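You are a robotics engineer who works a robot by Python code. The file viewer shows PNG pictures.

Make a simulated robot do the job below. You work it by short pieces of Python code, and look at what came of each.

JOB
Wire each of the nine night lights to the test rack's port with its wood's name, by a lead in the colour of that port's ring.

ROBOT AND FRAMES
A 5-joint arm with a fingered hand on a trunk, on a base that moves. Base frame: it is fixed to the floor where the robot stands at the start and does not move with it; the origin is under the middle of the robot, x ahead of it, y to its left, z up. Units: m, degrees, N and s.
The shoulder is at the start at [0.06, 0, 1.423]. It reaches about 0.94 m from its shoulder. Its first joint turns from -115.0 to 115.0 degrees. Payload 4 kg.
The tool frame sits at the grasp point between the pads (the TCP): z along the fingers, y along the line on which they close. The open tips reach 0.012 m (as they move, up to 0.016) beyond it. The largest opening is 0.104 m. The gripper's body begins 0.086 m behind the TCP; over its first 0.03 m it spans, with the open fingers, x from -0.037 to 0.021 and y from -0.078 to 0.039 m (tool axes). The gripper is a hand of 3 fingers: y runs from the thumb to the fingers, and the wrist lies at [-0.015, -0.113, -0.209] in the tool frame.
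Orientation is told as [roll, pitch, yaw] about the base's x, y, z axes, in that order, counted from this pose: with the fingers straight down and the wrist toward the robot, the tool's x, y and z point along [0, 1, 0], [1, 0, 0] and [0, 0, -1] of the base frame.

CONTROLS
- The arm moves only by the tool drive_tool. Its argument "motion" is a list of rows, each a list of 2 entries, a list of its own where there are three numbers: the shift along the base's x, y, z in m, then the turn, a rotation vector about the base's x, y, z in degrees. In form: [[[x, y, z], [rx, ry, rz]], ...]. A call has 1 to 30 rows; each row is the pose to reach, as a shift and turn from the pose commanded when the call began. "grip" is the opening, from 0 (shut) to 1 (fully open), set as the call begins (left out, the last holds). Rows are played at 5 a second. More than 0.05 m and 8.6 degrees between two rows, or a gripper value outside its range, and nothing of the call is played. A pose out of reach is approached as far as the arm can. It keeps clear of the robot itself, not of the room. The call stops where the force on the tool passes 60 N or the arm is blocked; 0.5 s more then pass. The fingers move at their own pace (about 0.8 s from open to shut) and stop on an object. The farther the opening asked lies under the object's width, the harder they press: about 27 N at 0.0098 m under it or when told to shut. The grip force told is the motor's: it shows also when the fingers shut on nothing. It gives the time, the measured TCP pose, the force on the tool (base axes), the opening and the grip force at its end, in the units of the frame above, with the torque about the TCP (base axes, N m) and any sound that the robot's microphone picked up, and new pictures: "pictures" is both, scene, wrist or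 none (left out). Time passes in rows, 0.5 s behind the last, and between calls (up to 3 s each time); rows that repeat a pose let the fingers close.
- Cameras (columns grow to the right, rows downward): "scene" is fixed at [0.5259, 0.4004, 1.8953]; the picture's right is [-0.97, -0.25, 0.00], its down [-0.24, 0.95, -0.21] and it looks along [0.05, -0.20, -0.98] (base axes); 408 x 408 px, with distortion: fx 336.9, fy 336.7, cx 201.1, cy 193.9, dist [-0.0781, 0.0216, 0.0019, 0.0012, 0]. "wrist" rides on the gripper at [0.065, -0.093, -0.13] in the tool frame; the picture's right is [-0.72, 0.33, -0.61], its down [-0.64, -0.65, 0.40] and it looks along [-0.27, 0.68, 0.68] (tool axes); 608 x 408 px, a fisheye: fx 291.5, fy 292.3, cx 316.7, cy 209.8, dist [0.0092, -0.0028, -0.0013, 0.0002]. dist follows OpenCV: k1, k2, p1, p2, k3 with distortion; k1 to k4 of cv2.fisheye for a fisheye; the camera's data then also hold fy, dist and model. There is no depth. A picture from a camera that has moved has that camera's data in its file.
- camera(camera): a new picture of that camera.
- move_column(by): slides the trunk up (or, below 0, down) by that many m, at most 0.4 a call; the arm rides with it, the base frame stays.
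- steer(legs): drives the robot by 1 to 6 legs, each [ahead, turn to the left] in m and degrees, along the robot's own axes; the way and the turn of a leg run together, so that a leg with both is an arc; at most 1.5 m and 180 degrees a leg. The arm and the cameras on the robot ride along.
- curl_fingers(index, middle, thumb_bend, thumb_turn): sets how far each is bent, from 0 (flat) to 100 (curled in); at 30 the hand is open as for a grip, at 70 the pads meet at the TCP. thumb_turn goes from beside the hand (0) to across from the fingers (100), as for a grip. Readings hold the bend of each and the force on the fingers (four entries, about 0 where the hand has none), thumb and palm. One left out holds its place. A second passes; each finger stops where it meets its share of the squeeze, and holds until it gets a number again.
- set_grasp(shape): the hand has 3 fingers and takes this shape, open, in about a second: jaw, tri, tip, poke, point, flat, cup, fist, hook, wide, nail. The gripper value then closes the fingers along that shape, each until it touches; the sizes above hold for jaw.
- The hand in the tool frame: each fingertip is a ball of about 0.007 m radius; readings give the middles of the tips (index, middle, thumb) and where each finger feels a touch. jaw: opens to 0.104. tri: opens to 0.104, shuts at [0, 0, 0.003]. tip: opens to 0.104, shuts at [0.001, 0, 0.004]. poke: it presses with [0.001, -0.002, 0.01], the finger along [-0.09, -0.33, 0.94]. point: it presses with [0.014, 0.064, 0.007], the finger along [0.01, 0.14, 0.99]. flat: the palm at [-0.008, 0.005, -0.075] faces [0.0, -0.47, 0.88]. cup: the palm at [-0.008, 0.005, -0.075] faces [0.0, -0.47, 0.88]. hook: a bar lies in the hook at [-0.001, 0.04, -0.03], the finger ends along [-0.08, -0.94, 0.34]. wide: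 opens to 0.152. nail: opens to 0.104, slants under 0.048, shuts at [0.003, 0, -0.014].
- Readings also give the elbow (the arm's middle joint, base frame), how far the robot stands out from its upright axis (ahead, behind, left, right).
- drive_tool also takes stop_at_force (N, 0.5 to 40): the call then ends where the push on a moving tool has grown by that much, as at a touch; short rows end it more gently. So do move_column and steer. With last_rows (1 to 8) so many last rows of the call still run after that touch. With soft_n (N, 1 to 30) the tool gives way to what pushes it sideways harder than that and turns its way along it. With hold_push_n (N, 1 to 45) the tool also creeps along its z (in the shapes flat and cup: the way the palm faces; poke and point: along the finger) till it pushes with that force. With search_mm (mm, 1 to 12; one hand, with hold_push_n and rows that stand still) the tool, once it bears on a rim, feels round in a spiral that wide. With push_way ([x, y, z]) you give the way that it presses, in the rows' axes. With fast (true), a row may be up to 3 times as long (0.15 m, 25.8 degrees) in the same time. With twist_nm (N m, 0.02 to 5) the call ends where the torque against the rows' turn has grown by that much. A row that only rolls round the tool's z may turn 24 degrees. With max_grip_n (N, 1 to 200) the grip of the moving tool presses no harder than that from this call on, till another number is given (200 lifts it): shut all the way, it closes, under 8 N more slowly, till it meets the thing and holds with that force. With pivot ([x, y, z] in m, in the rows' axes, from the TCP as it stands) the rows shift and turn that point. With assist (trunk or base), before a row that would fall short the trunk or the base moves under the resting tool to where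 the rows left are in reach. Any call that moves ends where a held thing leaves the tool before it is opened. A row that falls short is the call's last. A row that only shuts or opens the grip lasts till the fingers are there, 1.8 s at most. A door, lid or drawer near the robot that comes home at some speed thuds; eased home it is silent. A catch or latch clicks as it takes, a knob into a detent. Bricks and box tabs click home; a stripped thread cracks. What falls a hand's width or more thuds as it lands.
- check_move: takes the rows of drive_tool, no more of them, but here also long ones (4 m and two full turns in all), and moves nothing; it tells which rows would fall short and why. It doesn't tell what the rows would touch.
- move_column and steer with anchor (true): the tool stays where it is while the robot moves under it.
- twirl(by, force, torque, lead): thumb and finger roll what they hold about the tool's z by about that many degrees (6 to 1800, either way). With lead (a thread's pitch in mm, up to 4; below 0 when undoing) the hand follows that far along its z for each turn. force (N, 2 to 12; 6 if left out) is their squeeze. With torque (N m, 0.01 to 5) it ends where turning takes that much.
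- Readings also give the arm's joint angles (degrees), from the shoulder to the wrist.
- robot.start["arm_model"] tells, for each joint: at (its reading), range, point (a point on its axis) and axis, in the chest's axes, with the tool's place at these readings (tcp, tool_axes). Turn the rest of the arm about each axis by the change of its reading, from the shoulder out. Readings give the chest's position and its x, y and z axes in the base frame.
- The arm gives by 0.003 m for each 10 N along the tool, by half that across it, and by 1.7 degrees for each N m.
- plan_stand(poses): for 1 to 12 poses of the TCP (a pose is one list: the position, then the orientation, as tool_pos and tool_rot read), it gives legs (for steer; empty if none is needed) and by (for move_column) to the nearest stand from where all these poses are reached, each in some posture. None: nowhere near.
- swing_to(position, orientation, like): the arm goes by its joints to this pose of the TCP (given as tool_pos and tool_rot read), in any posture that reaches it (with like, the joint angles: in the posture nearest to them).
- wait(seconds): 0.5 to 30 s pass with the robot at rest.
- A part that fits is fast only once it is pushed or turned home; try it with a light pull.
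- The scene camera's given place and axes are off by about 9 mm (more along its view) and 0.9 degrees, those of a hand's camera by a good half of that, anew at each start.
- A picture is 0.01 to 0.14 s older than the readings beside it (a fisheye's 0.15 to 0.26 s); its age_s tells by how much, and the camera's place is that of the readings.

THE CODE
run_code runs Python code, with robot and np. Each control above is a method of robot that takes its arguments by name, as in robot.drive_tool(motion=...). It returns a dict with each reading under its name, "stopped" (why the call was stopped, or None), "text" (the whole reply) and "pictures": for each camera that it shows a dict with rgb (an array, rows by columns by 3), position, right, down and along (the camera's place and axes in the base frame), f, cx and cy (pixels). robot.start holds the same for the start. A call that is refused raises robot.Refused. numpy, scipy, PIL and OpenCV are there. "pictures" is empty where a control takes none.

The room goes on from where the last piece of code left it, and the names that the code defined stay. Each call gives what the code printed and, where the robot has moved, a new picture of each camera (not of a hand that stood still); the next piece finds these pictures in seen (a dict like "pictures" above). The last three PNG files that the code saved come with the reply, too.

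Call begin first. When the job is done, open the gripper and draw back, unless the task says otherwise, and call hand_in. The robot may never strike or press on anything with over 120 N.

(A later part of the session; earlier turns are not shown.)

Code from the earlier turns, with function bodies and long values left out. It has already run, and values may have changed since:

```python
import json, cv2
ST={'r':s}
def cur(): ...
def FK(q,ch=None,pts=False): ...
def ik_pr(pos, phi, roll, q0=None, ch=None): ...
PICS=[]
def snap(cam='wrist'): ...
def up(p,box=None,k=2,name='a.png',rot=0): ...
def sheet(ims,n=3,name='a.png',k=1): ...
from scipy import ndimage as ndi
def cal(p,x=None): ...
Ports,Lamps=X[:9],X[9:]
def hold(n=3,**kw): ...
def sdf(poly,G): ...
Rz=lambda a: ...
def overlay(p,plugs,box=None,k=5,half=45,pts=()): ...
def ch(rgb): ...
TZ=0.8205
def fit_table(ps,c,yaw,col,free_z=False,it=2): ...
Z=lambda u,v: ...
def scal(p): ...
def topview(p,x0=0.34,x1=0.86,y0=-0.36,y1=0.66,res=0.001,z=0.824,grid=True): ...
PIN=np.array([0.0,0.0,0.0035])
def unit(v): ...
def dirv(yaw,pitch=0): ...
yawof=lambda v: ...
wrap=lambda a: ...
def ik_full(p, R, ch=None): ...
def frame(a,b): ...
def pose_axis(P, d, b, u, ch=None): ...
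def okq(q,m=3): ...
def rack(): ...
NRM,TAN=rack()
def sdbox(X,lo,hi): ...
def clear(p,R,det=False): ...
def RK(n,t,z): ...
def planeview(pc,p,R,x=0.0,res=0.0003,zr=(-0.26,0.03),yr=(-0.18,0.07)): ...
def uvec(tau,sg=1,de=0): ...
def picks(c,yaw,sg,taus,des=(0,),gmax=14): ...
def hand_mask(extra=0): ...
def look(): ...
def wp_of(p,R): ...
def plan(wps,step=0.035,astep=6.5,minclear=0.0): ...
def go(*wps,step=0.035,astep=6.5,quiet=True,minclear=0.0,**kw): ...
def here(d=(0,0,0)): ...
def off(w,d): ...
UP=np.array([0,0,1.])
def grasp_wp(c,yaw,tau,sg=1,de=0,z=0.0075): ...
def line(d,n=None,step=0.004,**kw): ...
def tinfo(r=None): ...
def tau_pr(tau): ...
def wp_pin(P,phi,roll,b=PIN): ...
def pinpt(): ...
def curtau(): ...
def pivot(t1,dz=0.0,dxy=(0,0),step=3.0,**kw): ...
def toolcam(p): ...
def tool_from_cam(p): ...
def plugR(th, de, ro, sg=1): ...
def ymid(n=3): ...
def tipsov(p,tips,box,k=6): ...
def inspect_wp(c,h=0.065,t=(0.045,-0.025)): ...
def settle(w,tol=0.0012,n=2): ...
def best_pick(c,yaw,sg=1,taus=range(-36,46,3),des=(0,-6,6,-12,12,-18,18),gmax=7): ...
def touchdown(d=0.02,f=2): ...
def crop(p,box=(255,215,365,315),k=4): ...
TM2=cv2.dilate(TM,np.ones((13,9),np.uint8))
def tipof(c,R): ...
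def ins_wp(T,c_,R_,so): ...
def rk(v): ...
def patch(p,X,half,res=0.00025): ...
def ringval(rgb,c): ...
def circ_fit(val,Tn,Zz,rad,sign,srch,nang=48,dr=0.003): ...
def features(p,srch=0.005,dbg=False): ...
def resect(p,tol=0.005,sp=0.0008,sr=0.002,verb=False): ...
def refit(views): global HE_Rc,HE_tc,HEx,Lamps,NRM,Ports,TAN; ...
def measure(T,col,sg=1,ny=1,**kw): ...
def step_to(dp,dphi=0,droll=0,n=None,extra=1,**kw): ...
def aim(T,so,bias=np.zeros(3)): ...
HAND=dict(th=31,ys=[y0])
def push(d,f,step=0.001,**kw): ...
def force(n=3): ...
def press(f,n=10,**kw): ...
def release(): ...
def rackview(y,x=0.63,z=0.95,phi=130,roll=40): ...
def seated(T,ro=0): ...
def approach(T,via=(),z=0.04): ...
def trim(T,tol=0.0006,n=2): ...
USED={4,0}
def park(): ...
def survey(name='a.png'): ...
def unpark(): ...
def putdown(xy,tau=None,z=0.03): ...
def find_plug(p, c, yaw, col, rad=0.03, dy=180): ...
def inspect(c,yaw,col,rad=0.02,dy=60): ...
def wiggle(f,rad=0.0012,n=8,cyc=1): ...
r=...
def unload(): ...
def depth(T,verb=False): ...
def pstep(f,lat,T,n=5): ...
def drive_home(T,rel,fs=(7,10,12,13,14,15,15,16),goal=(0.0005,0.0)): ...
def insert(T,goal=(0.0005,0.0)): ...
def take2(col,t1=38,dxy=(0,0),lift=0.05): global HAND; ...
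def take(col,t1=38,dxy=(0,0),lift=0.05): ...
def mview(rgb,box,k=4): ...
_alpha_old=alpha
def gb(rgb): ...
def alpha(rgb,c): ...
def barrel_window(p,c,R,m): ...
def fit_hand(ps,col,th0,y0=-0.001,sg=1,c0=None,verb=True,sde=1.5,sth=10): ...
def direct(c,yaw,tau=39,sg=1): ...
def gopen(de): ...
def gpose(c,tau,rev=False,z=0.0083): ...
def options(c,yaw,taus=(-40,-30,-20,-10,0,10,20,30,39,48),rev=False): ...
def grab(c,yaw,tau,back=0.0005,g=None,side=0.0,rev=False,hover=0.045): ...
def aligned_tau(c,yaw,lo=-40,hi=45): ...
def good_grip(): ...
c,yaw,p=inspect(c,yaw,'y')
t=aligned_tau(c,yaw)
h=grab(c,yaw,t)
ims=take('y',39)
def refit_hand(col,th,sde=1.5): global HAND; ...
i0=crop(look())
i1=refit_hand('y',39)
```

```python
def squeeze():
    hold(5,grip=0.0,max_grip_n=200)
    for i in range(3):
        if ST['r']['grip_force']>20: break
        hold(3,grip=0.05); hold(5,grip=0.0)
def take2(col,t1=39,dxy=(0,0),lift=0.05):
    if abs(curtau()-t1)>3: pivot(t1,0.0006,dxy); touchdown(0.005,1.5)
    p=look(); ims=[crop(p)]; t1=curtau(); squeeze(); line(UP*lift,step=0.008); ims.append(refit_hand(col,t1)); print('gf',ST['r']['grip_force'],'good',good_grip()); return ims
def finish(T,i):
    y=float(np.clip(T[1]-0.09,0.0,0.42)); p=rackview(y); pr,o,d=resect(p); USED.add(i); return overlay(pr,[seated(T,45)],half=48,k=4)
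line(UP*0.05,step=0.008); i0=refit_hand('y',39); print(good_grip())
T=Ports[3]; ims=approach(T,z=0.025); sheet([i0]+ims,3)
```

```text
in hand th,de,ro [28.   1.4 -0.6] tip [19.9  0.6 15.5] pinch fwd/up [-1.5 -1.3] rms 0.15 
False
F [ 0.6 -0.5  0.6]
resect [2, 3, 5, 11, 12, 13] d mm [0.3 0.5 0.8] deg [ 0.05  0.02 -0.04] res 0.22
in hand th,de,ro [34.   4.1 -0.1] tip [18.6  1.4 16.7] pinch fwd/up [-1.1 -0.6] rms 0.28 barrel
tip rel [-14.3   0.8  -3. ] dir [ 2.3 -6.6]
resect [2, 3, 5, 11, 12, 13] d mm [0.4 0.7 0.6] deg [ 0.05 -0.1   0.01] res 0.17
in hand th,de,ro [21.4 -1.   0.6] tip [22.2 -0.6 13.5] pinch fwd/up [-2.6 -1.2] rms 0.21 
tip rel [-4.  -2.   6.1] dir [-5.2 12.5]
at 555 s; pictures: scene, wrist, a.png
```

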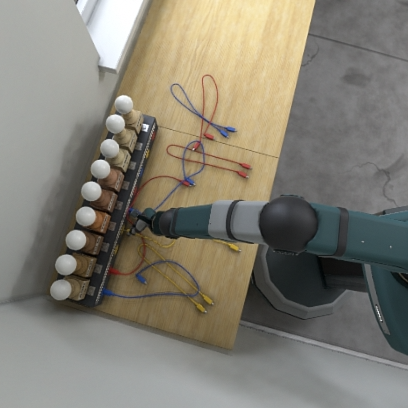

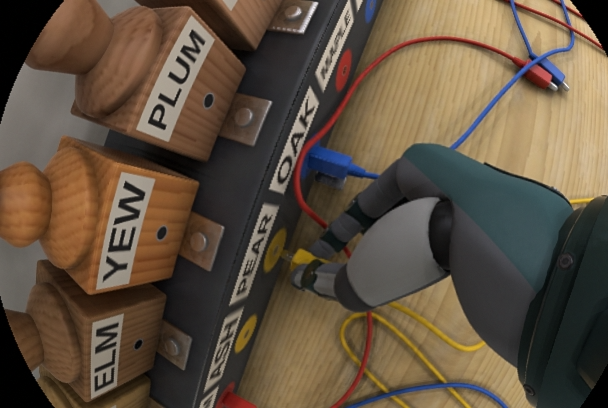

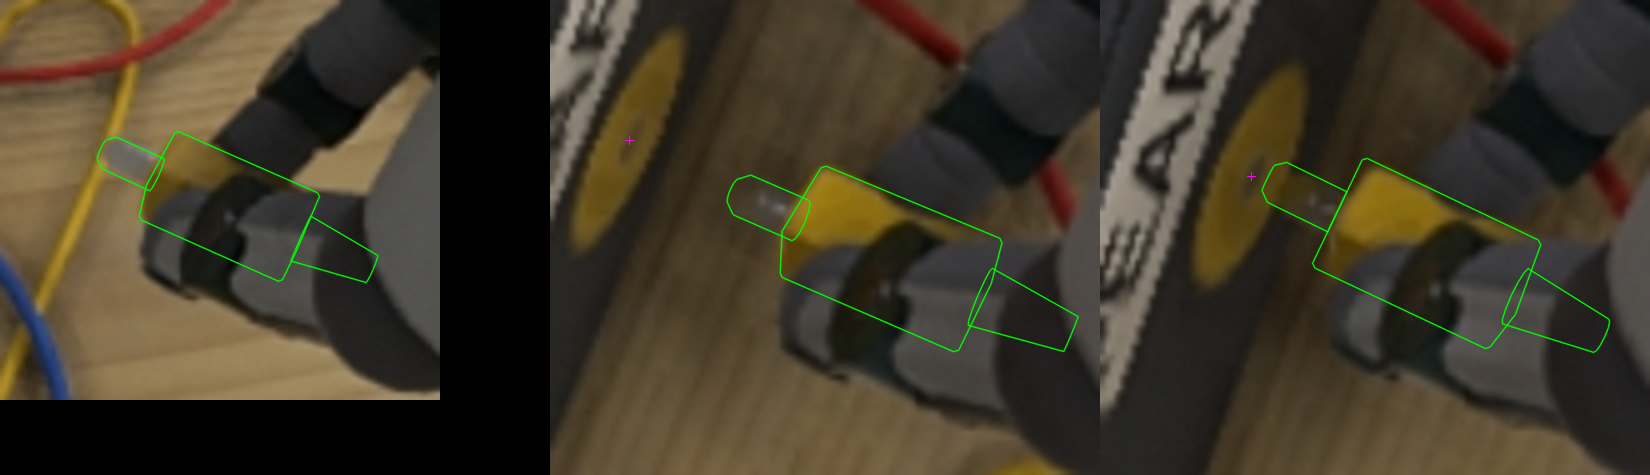

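```python
def alpha(rgb,c):
    if c=='b': return _alpha_old(rgb,c)
    f=rgb.astype(float); r,g,b=f[...,0],f[...,1],f[...,2]
    L=0.66*g-b if c=='y' else 0.64*r-g+0.36*b
    loc=np.maximum(ndi.maximum_filter(ndi.gaussian_filter(L,0.6),5)*0.9,20 if c=='y' else 16); return np.clip((L/loc-0.15)/0.7,0,1)
ims=[]; y0=np.mean(HAND['ys']); print(HAND['ys'])
W_=[p for p in PICS if p['cam']=='wrist']
for p in W_[-3:]:
    c_,R_=fit_hand([p],'y',33,y0,sde=3); ims.append(overlay(toolcam(p),[(c_,R_)],(260,225,350,300),6))
for p in W_[-3:]: ims.append(cv2.resize(np.dstack([(alpha(p['rgb'],'y')*255).astype(np.uint8)]*2+[TM2*120])[225:300,260:350],None,fx=6,fy=6,interpolation=cv2.INTER_NEAREST))
sheet(ims,3)
```

```text
[np.float64(1.6666666666666854e-05), np.float64(-0.00047500000000000016), np.float64(-0.00014999999999999996)]
in hand th,de,ro [27.5  3.8 -1.2] tip [19.8  1.3 15.9] pinch fwd/up [-1.5 -1.8] rms 0.13 
in hand th,de,ro [49.8 14.6 -3.3] tip [13.9  5.3 21.4] pinch fwd/up [-1.5 -0.9] rms 0.16 barrel
in hand th,de,ro [27.2  2.8 -0.7] tip [19.9  0.9 15.8] pinch fwd/up [-1.6 -1.9] rms 0.11
at 555 s; pictures: a.png
```

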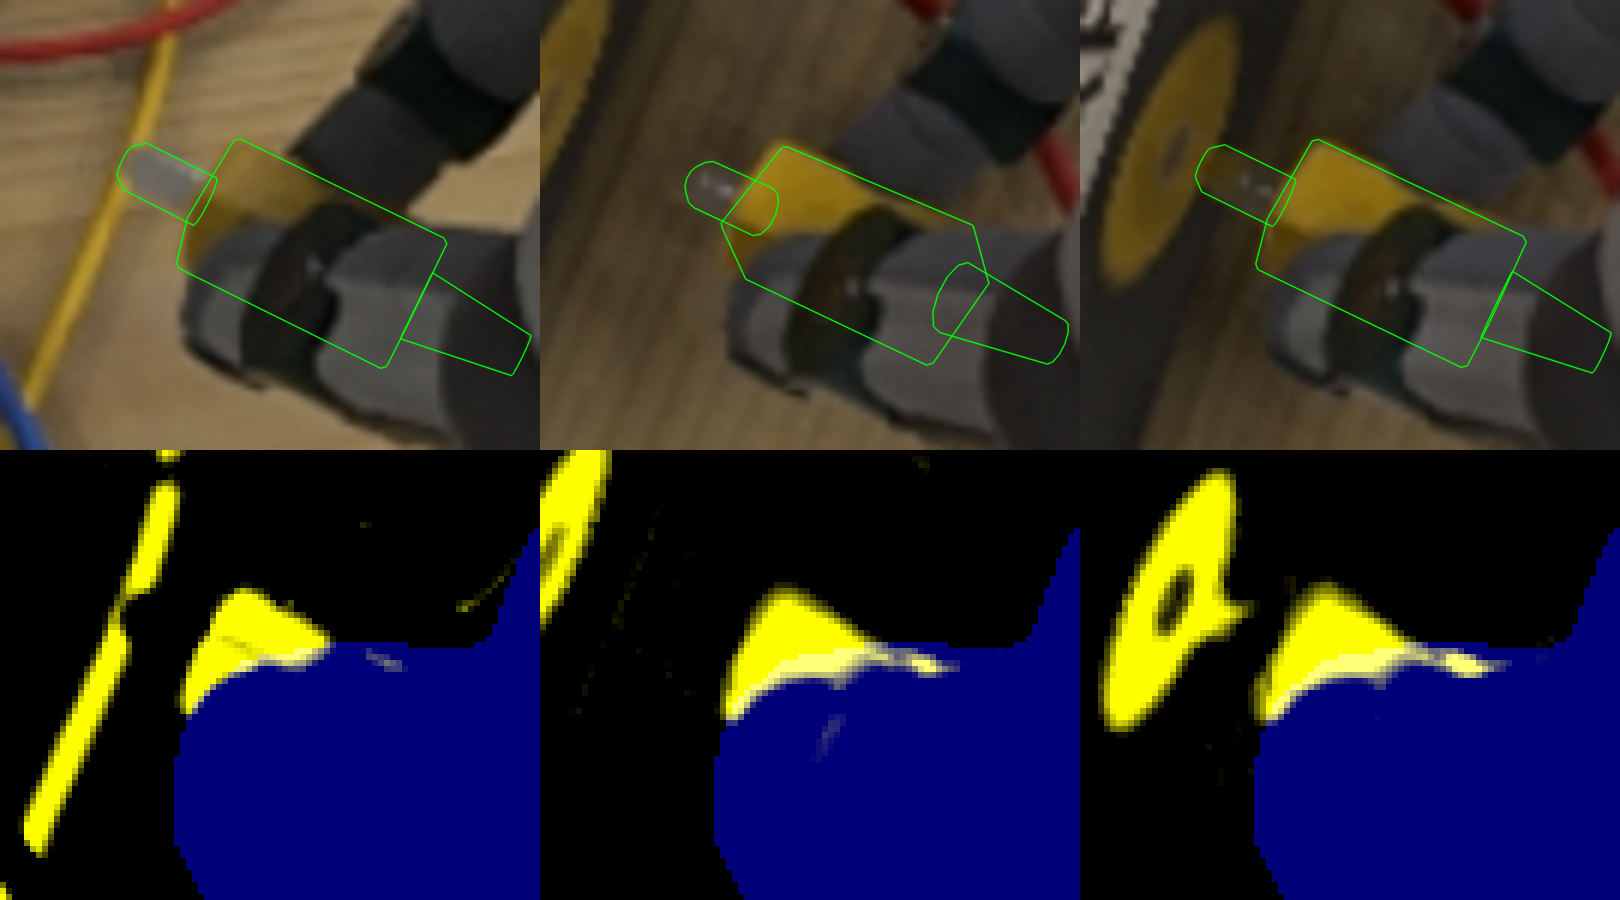

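```python
import inspect as _i
_bw=barrel_window; BAR={'on':True}
def barrel_window(p,c,R,m): return _bw(p,c,R,m) if BAR['on'] else None
def measure(T,col,ny=1,**kw):
    sg=HAND.get('sg',1); y=ymid(ny); HAND.setdefault('ys',[]).append(y); p=cal(snap()); pr,o,d=resect(p,0.006)
    BAR['on']=False
    try: c_,R_=fit_hand([p],col,HAND['th'],np.mean(HAND['ys'][-6:]),sg,HAND.get('c'),verb=False,sde=2,sth=6,**kw)
    finally: BAR['on']=True
    HAND.update(c=c_,R=R_,p=pr)
    pt,Rt=tool_from_cam(pr); HAND['tool']=(pt,Rt); rel=rk(pt+Rt@tipof(c_,R_)-T); HAND['rel']=rel
    print('th,de',np.degrees(np.arcsin(R_[[2,1],0])).round(1),'tip rel',(rel*1e3).round(1),'dir',np.degrees(rk(Rt@R_[:,0])[1:]).round(1),'feat',len(o),'shift',round(np.linalg.norm(d[:3])*1e3,1))
    return overlay(pr,[(pt+Rt@c_,Rt@R_)],(245,215,355,310),4,pts=[T])
HAND['th']=29; HAND['c']=c_
line(-NRM*0.003); measure(T,'y',2); aim(T,0.006,UP*0.0003); i1=measure(T,'y'); print(clear(*cur(),True))
ok,ims=insert(T); print(ok)
if ok: ims.append(finish(T,3))
sheet([i1]+ims,4)
```

```text
th,de [26.2  1.5] tip rel [-7.6 -0.5  3. ] dir [-3.7  7.4] feat 6 shift 2.0
th,de [26.7  2. ] tip rel [-6.4 -0.7 -0.7] dir [ 0.1 -0.9] feat 6 shift 1.4
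{'table': (np.float64(0.014), 0), 'rack': (np.float64(0.027), 0), 'lamps': (np.float64(0.04), 13), 'wall': (np.float64(0.257), 5)}
th,de [26.6  1.8] tip rel [-6.   0.4  0.8] dir [ 0.2 -0.7] feat 6 shift 2.2
th,de [27.1  1.7] tip rel [-5.8 -0.5  0.5] dir [ 0.5 -1. ] feat 6 shift 0.7
push [ 7.6 -2.   0.9] F [-1.5 -0.7  1.7] stop []
depth(rigid) [ 3.  -0.6  1.5] 3
 p 7 rel [ 4.6  0.  -0.5] F [-5.4 -1.5  1.8] tx 0.0014 0.0011  
 p 10 rel [ 5.9 -0.2 -0.6] F [-8.4 -3.5  1.7] tx 0.0007 0.0011  
 p 12 rel [ 7.1  0.3 -0.5] F [-9.9 -4.8  0.9] tx 0.0007 -0.0001  
 p 13 rel [11.   0.   0.4] F [-8.9 -4.9 -0.2] tx 0.0007 -0.0001  snap
 p 13 rel [11.4  0.1  0.4] F [-12.8  -5.3  -0.1] tx 0.0007 -0.0001  
unloaded [-1.4  0.2 -0.4]
True
at 586 s; pictures: scene, wrist, a.png
```

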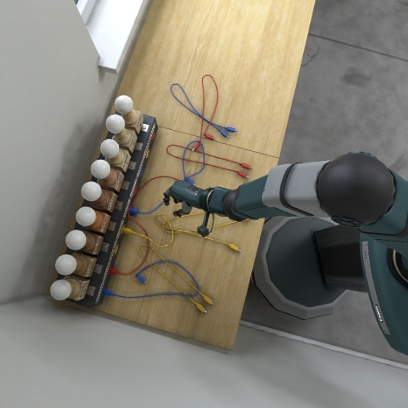

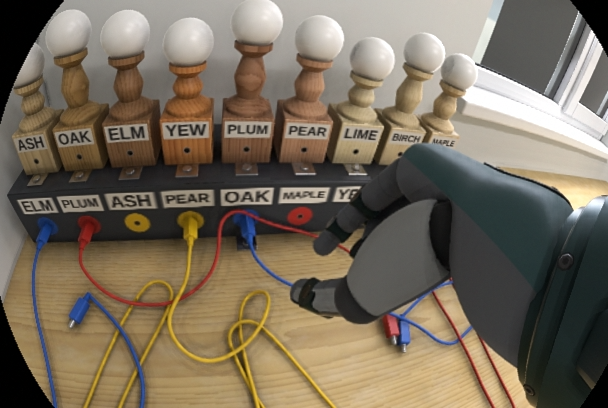

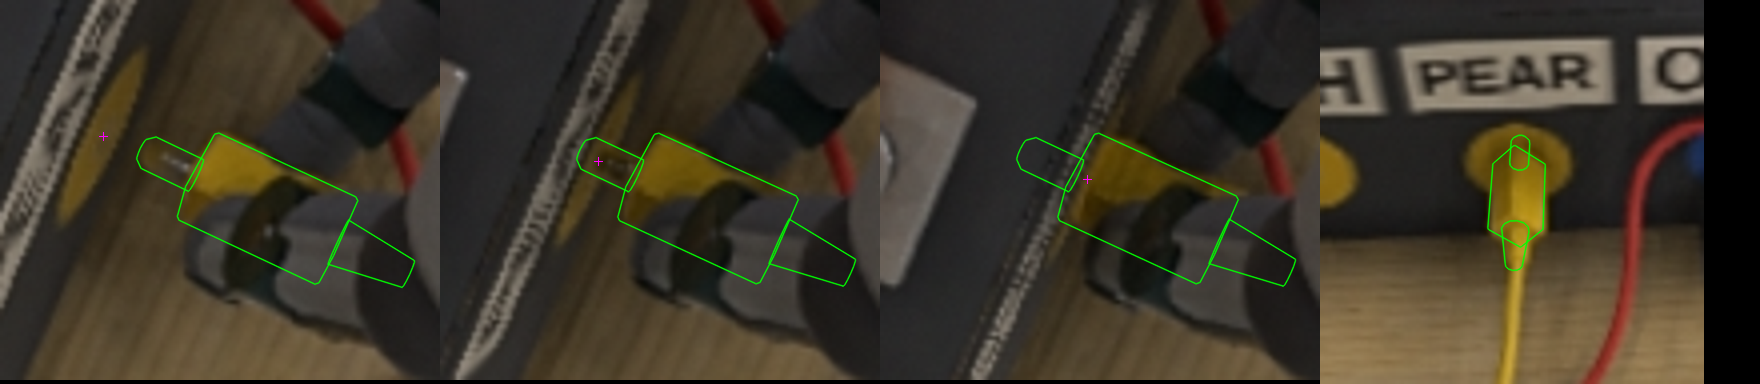

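```python
c,yaw,p=inspect([0.4675,0.4945],153,'y',0.015,40); i0=overlay(p,[(c,Rz(yaw))],half=50,k=4); t=aligned_tau(c,yaw)
h=grab(c,yaw,max(t,-33),back=-0.002); assert h<0.0105
ims=take('y',44,(-0.015,-0.05)); sheet([i0]+ims,4)
```

```text
plug [0.4678 0.4943 0.8257] 152.3 d-psi 124 score 0.98 rms 0.1
tau -28.75125792848589 askew 0 touch h 9.3 xy err [-1.1  0.9] True
light 0.0079 3.9 [[0.0011, 0.0049, 0.0049], None, [-0.0007, -0.007, 0.0036]]
in hand th,de,ro [50.5 -0.9 -1.4] tip [12.1 -2.3 21.8] pinch fwd/up [-0.1 -2.3] rms 0.08 
gf 12.3 good False
at 618 s; pictures: scene, wrist, a.png
```

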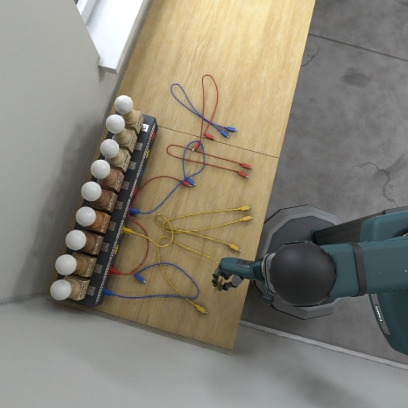

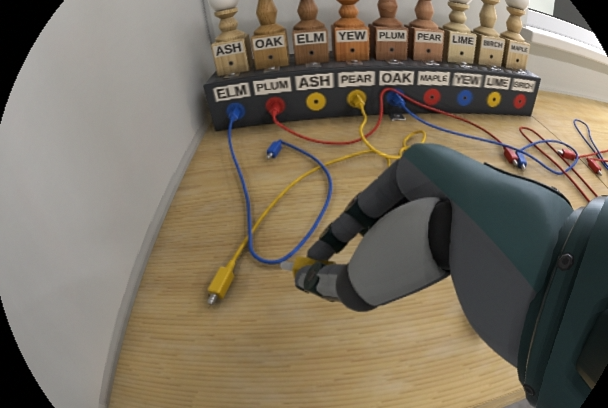

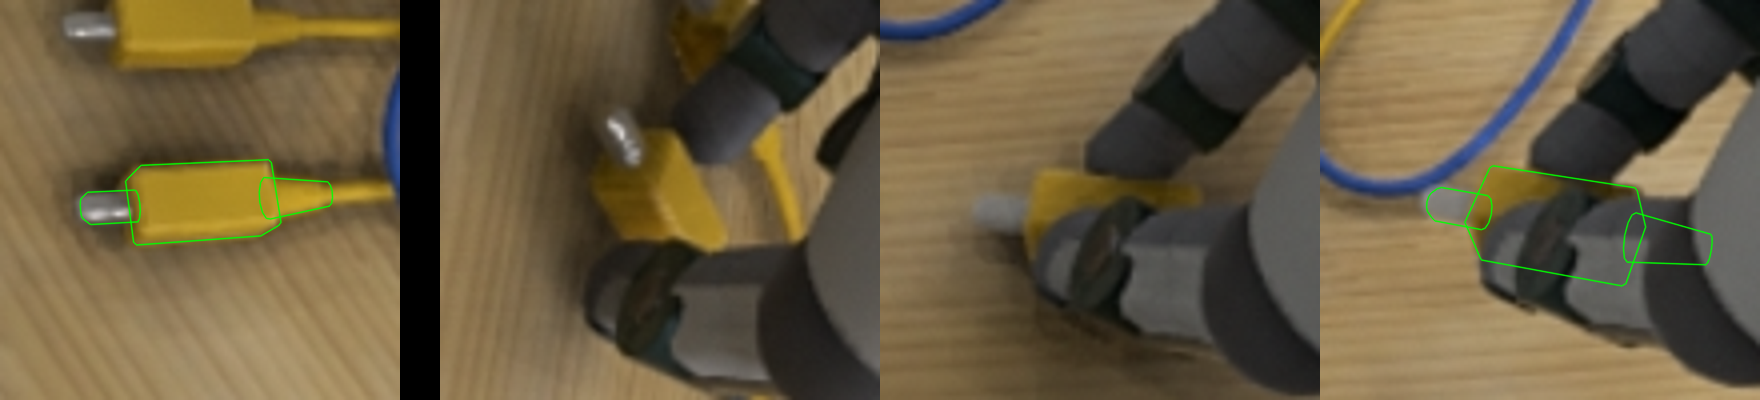

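```python
w=here(); go((np.array([0.45,0.43,1.0]),w[1],w[2]),(np.array([0.55,0.385,0.95]),w[1],w[2]),step=0.02)
up(topview(scal(snap('scene')),0.36,0.82,0.15,0.62),None,1.3,'b.png')
```

```text
Traceback (most recent call last):
  File "code74", line 2, in <module>
    w=here(); go((np.array([0.45,0.43,1.0]),w[1],w[2]),(np.array([0.55,0.385,0.95]),w[1],w[2]),step=0.02)
              ~~^^^^^^^^^^^^^^^^^^^^^^^^^^^^^^^^^^^^^^^^^^^^^^^^^^^^^^^^^^^^^^^^^^^^^^^^^^^^^^^^^^^^^^^^^
  File "code27", line 23, in go
    poses,qs=plan(wps,step,astep,minclear); r=play(poses,**kw)
             ~~~~^^^^^^^^^^^^^^^^^^^^^^^^^
  File "code27", line 14, in plan
    if e>1e-4 or abs(qq[3])>114.5: raise Exception(f'unreachable {p+(P-p)*a} e={e} q={qq}')
                                   ^^^^^^^^^^^^^^^^^^^^^^^^^^^^^^^^^^^^^^^^^^^^^^^^^^^^^^^^
Exception: unreachable [0.45 0.43 1.  ] e=0.004201277305502733 q=[  7.0369  40.9827 147.     -62.7827  58.1   ]
at 618 s; pictures: none, as the robot has not moved
```

```python
w=here(); go((np.array([0.48,0.43,0.99]),140,w[2]),(np.array([0.56,0.385,0.95]),135,w[2]),step=0.02); look()
up(topview(scal(snap('scene')),0.36,0.82,0.15,0.62),None,1.3,'b.png')
```

```text
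at 622 s; pictures: scene, wrist, b.png
```

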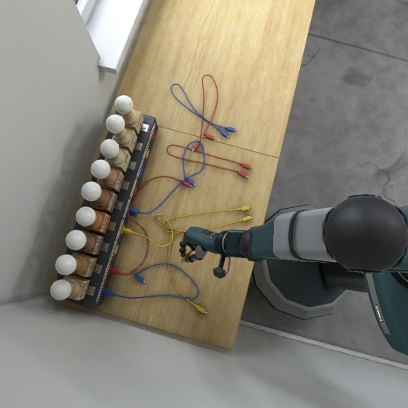

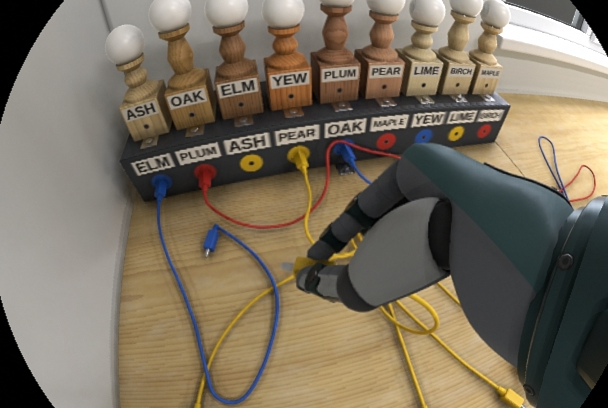

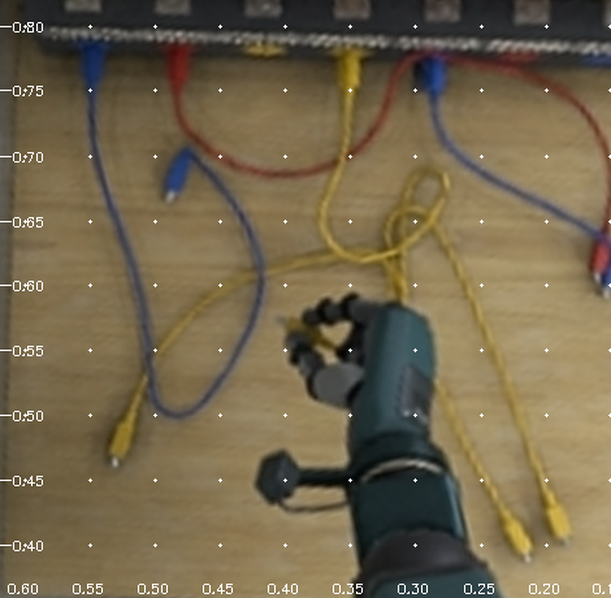

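```python
def good_grip():
    c_,R_=HAND['c'],HAND['R']; fw=(PIN-c_)@R_[:,0]*1e3; de=np.degrees(np.arcsin(R_[1,0]))
    return bool(ST['r']['grip_force']>20 and abs(de)<4.5 and -5.5<fw<1.0 and 27<HAND['th']<47)
def repick(xy,col,t1=41):
    c,yaw=putdown(xy,min(HAND['th'],47)); c,yaw,p=inspect(c,yaw,col,0.025,70); i0=overlay(p,[(c,Rz(yaw))],half=50,k=4); t=aligned_tau(c,yaw,hi=t1+4)
    h=grab(c,yaw,t,back=0.001); assert h<0.0105
    return [i0]+take(col,t1)
ims=repick((0.555,0.385),'y'); sheet(ims,4)
```

```text
plug [0.5539 0.387  0.8257] 62.0 d-psi 49 score 0.97 rms 0.09
tau 34.03985035119555 askew 0 touch h 8.6 xy err [-0.1  0. ] True
light 0.008 3.1 [[0.0005, 0.0061, 0.0035], None, [-0.0004, -0.0063, 0.0032]]
in hand th,de,ro [36.5  1.5 -1.8] tip [17.7 -0.5 18.7] pinch fwd/up [-1.5 -1.6] rms 0.11 barrel
gf 12.1 good False
at 655 s; pictures: scene, wrist, a.png
```

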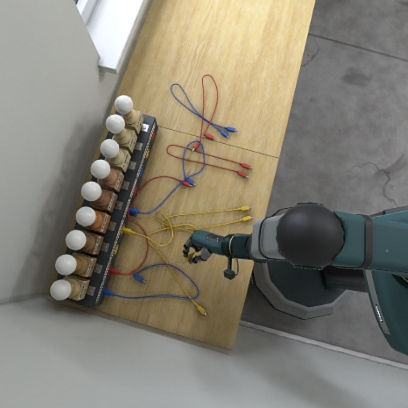

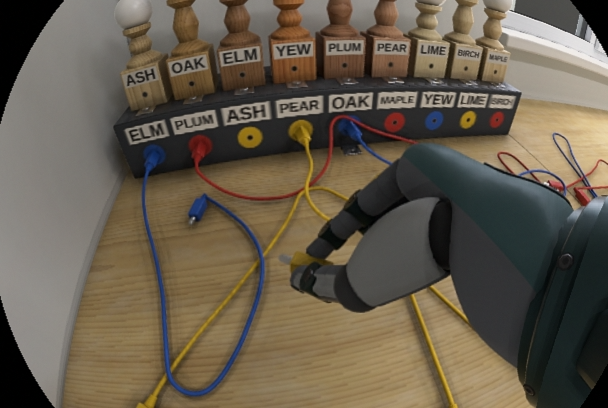

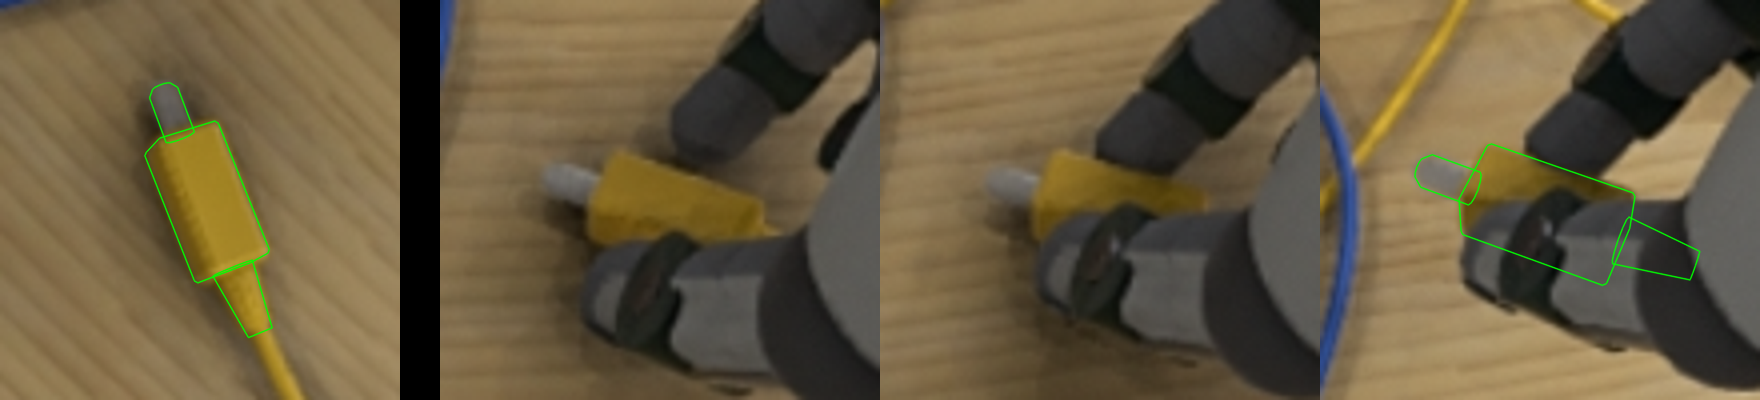

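```python
line(-UP*0.04,step=0.008); tinfo()
for g in (0.05,0.05,0.07):
    hold(3,grip=g); tinfo(); hold(5,grip=0.0); tinfo()
    if ST['r']['grip_force']>20: break
line(UP*0.04,step=0.008); sheet([refit_hand('y',38)],1)
```

```text
w 0.0054 gf 11.9 ff [11.3, 0.1, 0.0, 0.0, 11.3, 0.1] tips [0.0013, 0.01, 0.0047] [0.0034, -0.0121, 0.0028] touch [[0.0004, 0.0052, 0.0033], None, [0.0026, -0.0071, 0.0023]] F [-0.4, -0.2, 0.7] pos [0.5517, 0.3833, 0.8421]
  w 0.0063 gf 0.1 ff [1.6, 0.1, 0.0, 0.1, 1.7, 0.0] tips [0.0013, 0.011, 0.0057] [0.0031, -0.0125, 0.0023] touch [[0.0011, 0.0045, 0.0037], None, [0.002, -0.0077, 0.0032]] F [-0.5, -0.2, -0.4] pos [0.5519, 0.3834, 0.842]
  w 0.0056 gf 12.1 ff [12.2, 0.1, 0.0, 0.0, 12.3, 0.1] tips [0.0013, 0.0093, 0.0041] [0.0017, -0.0118, 0.003] touch [[0.0014, 0.0061, 0.0041], None, [0.0022, -0.0073, 0.0024]] F [-0.2, 0.2, 0.9] pos [0.5519, 0.3834, 0.842]
  w 0.0072 gf 2.5 ff [1.6, 0.0, 0.0, 0.0, 1.8, 0.0] tips [0.0014, 0.0112, 0.004] [0.0007, -0.0128, 0.003] touch [[0.0006, 0.0051, 0.0048], None, [0.0012, -0.0071, 0.0036]] F [-0.1, -0.1, 0.3] pos [0.5519, 0.3834, 0.842]
  w 0.0049 gf 26.9 ff [27.4, 0.0, 0.0, 0.0, 27.4, 0.0] tips [0.0003, 0.0089, 0.0038] [-0.0005, -0.0113, 0.0031] touch [[0.0009, 0.0061, 0.0041], None, [0.0019, -0.0057, 0.0032]] F [0.5, -0.2, 0.0] pos [0.5519, 0.3834, 0.842]
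in hand th,de,ro [40.  -1.3 -1.5] tip [14.6 -0.5 20.5] pinch fwd/up [-0.4 -3.6] rms 0.1 barrel
at 664 s; pictures: scene, wrist, a.png
```

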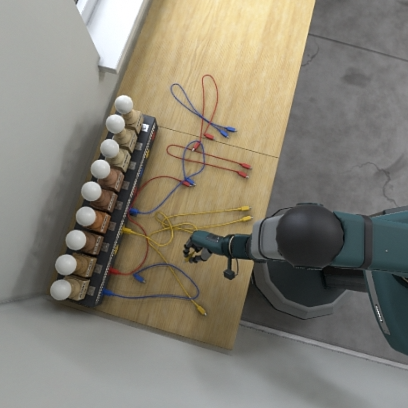

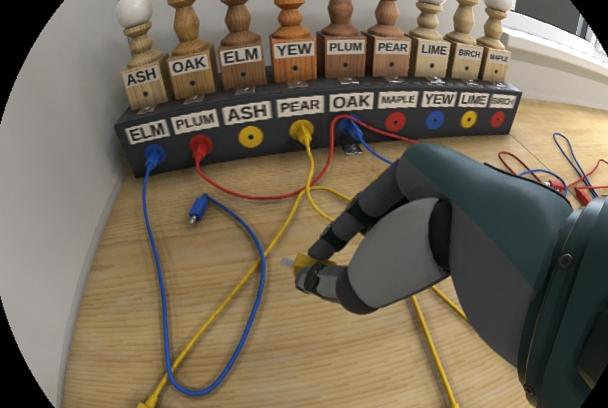

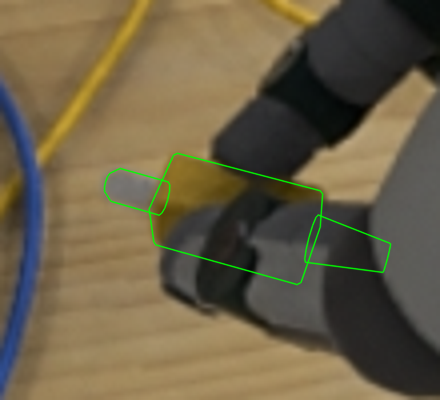

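```python
def squeeze():
    line(UP*0.0025); hold(5,grip=0.0,max_grip_n=200)
    for i in range(4):
        if ST['r']['grip_force']>20: break
        hold(3,grip=0.045); hold(5,grip=0.0)
def plug_in(T,i,via=(),z=0.03):
    ims=approach(T,via,z)[1:]; print(clear(*cur(),True))
    if np.abs(HAND['rel'][1:]).max()>0.0025 or abs(HAND['rel'][0]+0.005)>0.003:
        aim(T,0.005); ims=[measure(T,HAND['col'])]
    if np.abs(HAND['rel'][1:]).max()>0.0025: print('UNSTEADY'); return False,ims
    ok,im2=insert(T); ims+=im2; print('OK',ok)
    if ok: ims.append(finish(T,i))
    return ok,ims
T=Ports[2]; ok,ims=plug_in(T,2); sheet(ims,4)
```

```text
F [ 0.4  1.1 -0.4]
th,de [40.8 -2.2] tip rel [-13.   -2.2   1.6] dir [1.  0.4] feat 6 shift 0.4
th,de [41.1 -1.8] tip rel [-5.5 -0.2  0.1] dir [-0.  -0.3] feat 6 shift 2.4
{'table': (np.float64(0.009), 0), 'rack': (np.float64(0.029), 0), 'lamps': (np.float64(0.066), 5), 'wall': (np.float64(0.199), 5)}
push [15.   1.7  2.8] F [ 0.8 -0.3  0.5] full []
depth(rigid) [9.2 0.7 0.4] 5
 p 7 rel [9.2 0.8 0.3] F [-1.  -0.2  0.3] tx 0.0042 -0.0053 stopped in row 1: the held thing left the tool; the commanded pose is now the measured one 
THUMB GIVES
unloaded [-0.2 -0.1  0. ]
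OK False
at 679 s; pictures: scene, wrist, a.png
```

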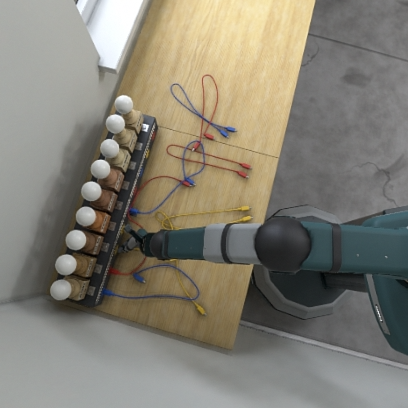

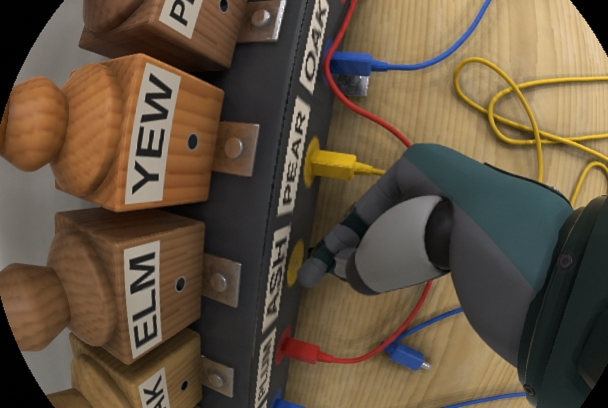

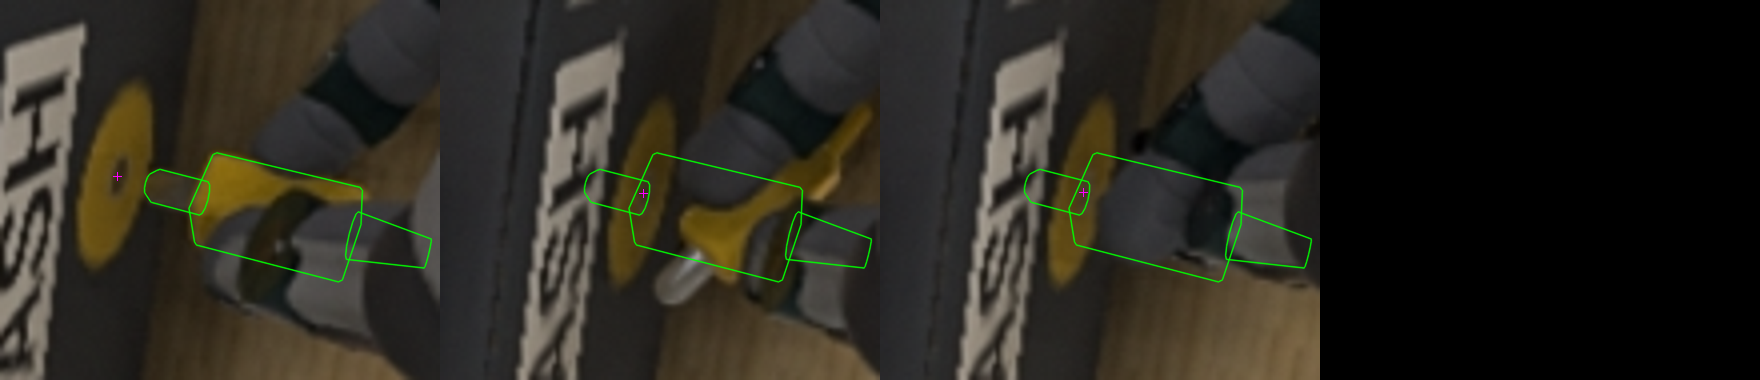

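```python
hold(4,grip=0.21); go(here(-NRM*0.025+UP*0.015),here(-NRM*0.07+UP*0.06))
w=inspect_wp([0.68,0.42],h=0.10); go(w); p=look(); pr,o,d=resect(p,verb=True)
up(topview(pr,0.55,0.80,0.28,0.58,0.0004),None,1)
```

```text
resect [0, 1, 2, 5, 6, 7, 9, 10, 11] d mm [-1.  -0.   0.6] deg [-0.02  0.02  0.08] res 0.17
at 686 s; pictures: scene, wrist, a.png
```

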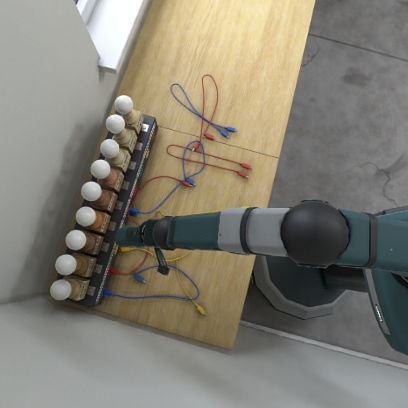

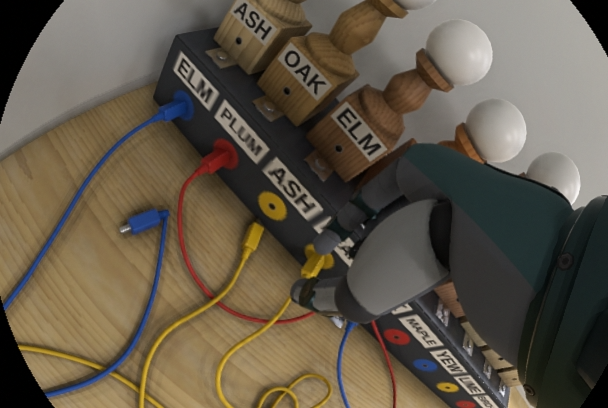

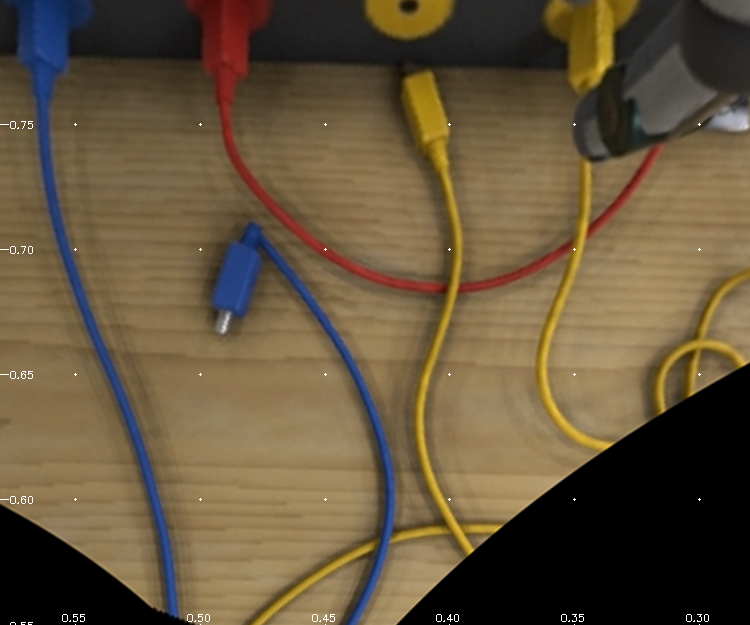

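```python
c,yaw,e=fit_table([pr],[0.756,0.410],17,'y'); print(c,yaw,e)
hold(3,grip=0.03,max_grip_n=200); tinfo()
TH=np.array([0,-0.008,0.003])
P=c-dirv(yaw)*0.007; w=wp_pin(np.r_[P[:2],TZ+0.0105+0.009+0.006],110,0,TH); q,e=ik_pr(*w); print(q,clear(*FK(q),True))
go(off(w,-NRM*0.06+UP*0.06),off(w,-NRM*0.015+UP*0.015),w); settle(w); p=look(); i0=overlay(p,[(c,Rz(yaw))],(255,215,365,315),4)
r=touchdown(0.014,2.5); p_,R_=cur(); print(r['stopped'],p_+R_@TH,r.get('touch')); p=look(); sheet([i0,overlay(p,[(c,Rz(yaw))],(255,215,365,315),4)],2)
```

```text
[0.7536 0.41   0.8257] 16.489519346395284 0.10787053179187064
  w 0.0026 gf 0.1 ff [0.1, 0.1, 0.1, 0.1, 0.0, 0.1] tips [0.0013, 0.0077, 0.0036] [-0.0005, -0.0081, 0.0024] touch None F [0.8, 0.1, -0.4] pos [0.7106, 0.3793, 0.9204]
[ 13.7856  80.0502  79.2065 -49.2567   0.    ] {'table': (np.float64(0.024), 5), 'rack': (np.float64(-0.002), 0), 'lamps': (np.float64(0.035), 1), 'wall': (np.float64(0.154), 13)}
Traceback (most recent call last):
  File "code80", line 6, in <module>
    go(off(w,-NRM*0.06+UP*0.06),off(w,-NRM*0.015+UP*0.015),w); settle(w); p=look(); i0=overlay(p,[(c,Rz(yaw))],(255,215,365,315),4)
    ~~^^^^^^^^^^^^^^^^^^^^^^^^^^^^^^^^^^^^^^^^^^^^^^^^^^^^^^^
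  File "code27", line 23, in go
    poses,qs=plan(wps,step,astep,minclear); r=play(poses,**kw)
             ~~~~^^^^^^^^^^^^^^^^^^^^^^^^^
  File "code27", line 15, in plan
    if clear(*po)<c0: raise Exception(f'too near {po[0]} {clear(*po,True)}')
                      ^^^^^^^^^^^^^^^^^^^^^^^^^^^^^^^^^^^^^^^^^^^^^^^^^^^^^^
Exception: too near [0.7519 0.4088 0.8529] {'table': (np.float64(0.024), 5), 'rack': (np.float64(-0.002), 0), 'lamps': (np.float64(0.035), 1), 'wall': (np.float64(0.154), 13)}
at 688 s; pictures: scene, wrist
```

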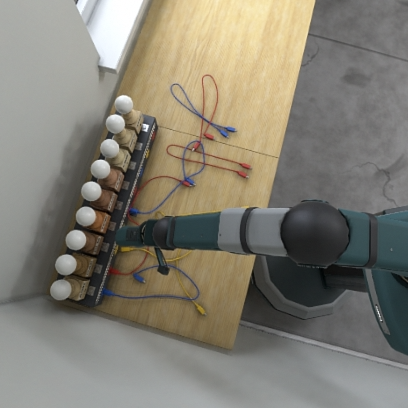

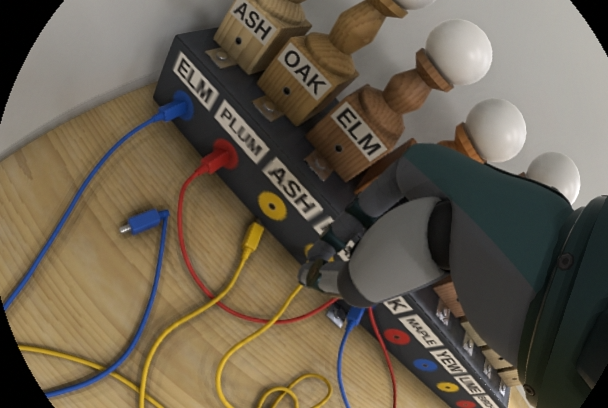

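```python
P=c-dirv(yaw)*0.008; w=wp_pin(np.r_[P[:2],TZ+0.0105+0.009+0.006],100,0,TH); q,e=ik_pr(*w); print(q,clear(*FK(q),True))
go(off(w,-NRM*0.06+UP*0.06),off(w,-NRM*0.015+UP*0.015),w); settle(w); p=look(); i0=overlay(p,[(c,Rz(yaw))],(255,215,365,315),4)
r=touchdown(0.014,2.5); p_,R_=cur(); print(r['stopped'],p_+R_@TH,r.get('touch')); p=look(); sheet([i0,overlay(p,[(c,Rz(yaw))],(255,215,365,315),4)],2)
```

```text
[ 13.7951  84.7789  77.9311 -62.71     0.    ] {'table': (np.float64(0.02), 5), 'rack': (np.float64(0.004), 0), 'lamps': (np.float64(0.042), 0), 'wall': (np.float64(0.156), 13)}
stopped in row 6: the force on the tool changed by as much as was asked; the commanded pose now lies on the row's line, as far along as the tool got [0.7473 0.4095 0.8423] [None, None, [0.004, -0.0112, 0.0122]]
at 695 s; pictures: scene, wrist, a.png
```

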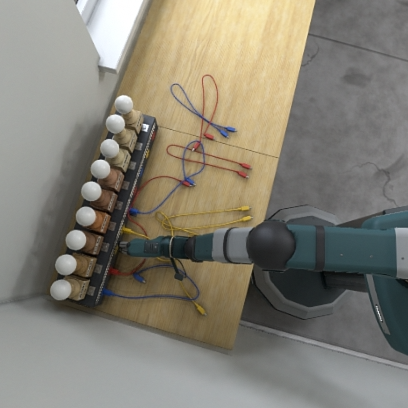

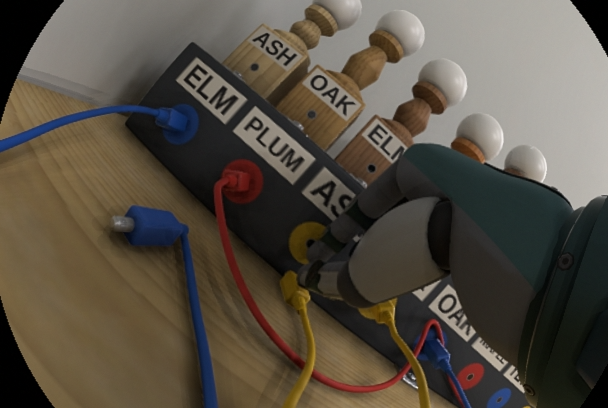

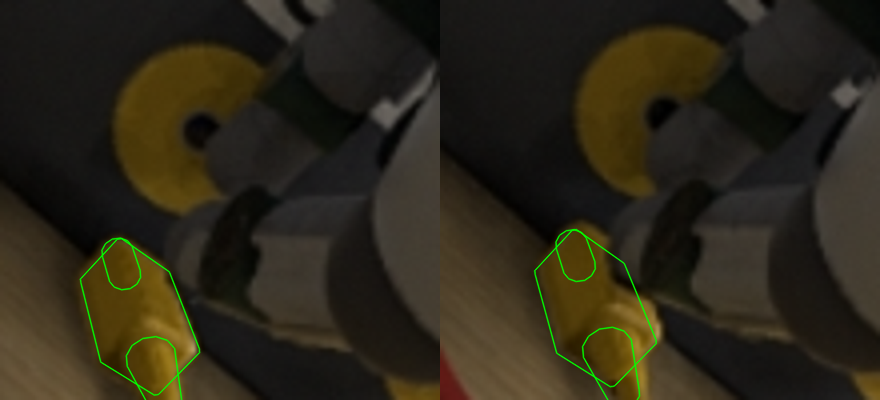

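```python
line(TAN*0.002)
r=line(np.array([-0.048,0.004,0]),step=0.004,hold_push_n=2.5,push_way=[0,0,-1]); tinfo(); i0=crop(look())
line(UP*0.02); go(here(UP*0.04),grip=0.2); c,yaw,p=inspect([0.70,0.412],20,'y',0.04,90); sheet([i0,overlay(p,[(c,Rz(yaw))],half=67,k=3)],2); print(options(c,yaw))
```

```text
w 0.0018 gf 0.0 ff [0.0, 0.0, 0.1, 0.1, 0.0, 0.1] tips [0.0013, 0.0077, 0.0036] [-0.0004, -0.0102, 0.0032] touch None F [-1.4, -0.2, -0.3] pos [0.7019, 0.4174, 0.842]
plug [0.7514 0.409  0.8257] 5.8 d-psi 355 score 0.56 rms 0.13
[(-40, -137, np.True_, 0.007), (-30, -130, np.True_, 0.0), (-20, -120, np.True_, -0.008), (-10, -108, np.True_, -0.015), (0, -94, np.True_, -0.018), (10, -80, np.True_, -0.019), (20, -68, np.True_, -0.015), (30, -59, np.True_, -0.01), (39, -52, np.True_, -0.004), (48, -47, np.True_, -0.0)]
at 704 s; pictures: scene, wrist, a.png
```

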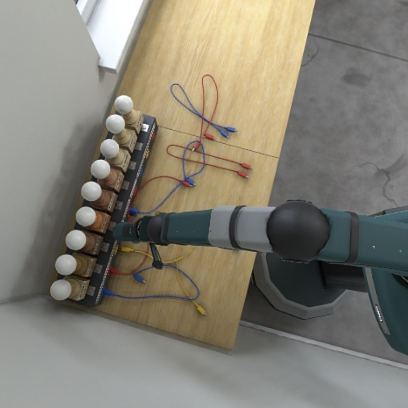

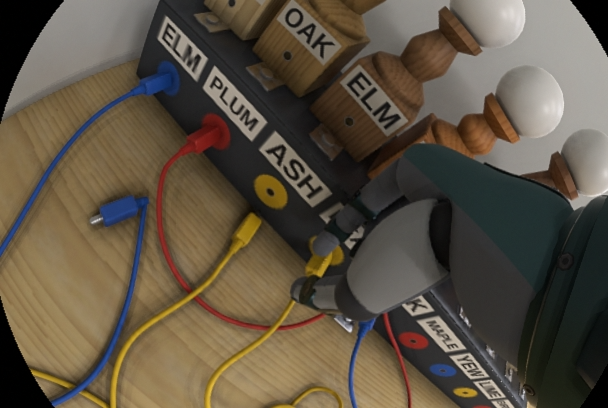

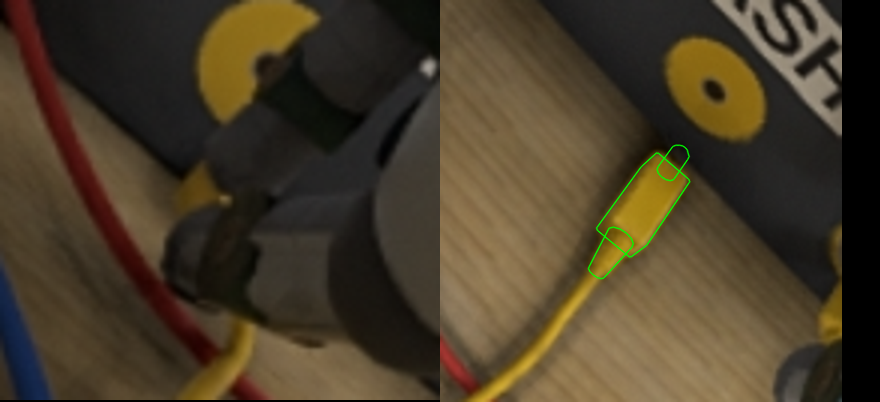

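```python
go(here(-NRM*0.03)); hold(3,grip=0.03)
P=c-dirv(yaw)*0.005-dirv(yaw+90)*0.001; w=wp_pin(np.r_[P[:2],TZ+0.0105+0.009+0.006],100,0,TH)
go(off(w,-NRM*0.05+UP*0.04),off(w,-NRM*0.015+UP*0.015),w); settle(w)
r=touchdown(0.014,2); r=hold(6,hold_push_n=4,push_way=[0,0,-1]); tinfo(); p_,R_=cur(); print(p_+R_@TH); ims=[crop(look())]
for k in range(2):
    r=line(np.array([-0.012,0.001,0]),step=0.0015,hold_push_n=4,push_way=[0,0,-1]); tinfo(); ims.append(crop(look()))
sheet(ims,3)
```

```text
w 0.0057 gf 0.1 ff [0.0, 0.0, 0.0, 0.0, 4.1, 0.1] tips [0.0009, 0.0085, 0.0039] [0.0003, -0.0092, 0.0034] touch [None, None, [0.0044, -0.0128, 0.0116]] F [1.5, 0.7, 4.3] pos [0.7502, 0.4096, 0.8489]
[0.7465 0.409  0.8412]
  w 0.0064 gf 0.1 ff [0.0, 0.0, 0.1, 0.0, 4.2, 0.1] tips [0.0009, 0.0085, 0.0039] [-0.0001, -0.0095, 0.0025] touch [None, None, [0.0033, -0.013, 0.012]] F [0.4, -0.4, 4.5] pos [0.7373, 0.4103, 0.8487]
  w 0.0045 gf 0.1 ff [0.1, 0.0, 0.0, 0.0, 0.9, 0.0] tips [0.0009, 0.0085, 0.0039] [-0.0004, -0.0086, 0.0028] touch [None, None, [-0.0037, -0.0115, 0.0118]] F [0.0, 0.3, 0.0] pos [0.7256, 0.4107, 0.8412]
at 719 s; pictures: scene, wrist, a.png
```

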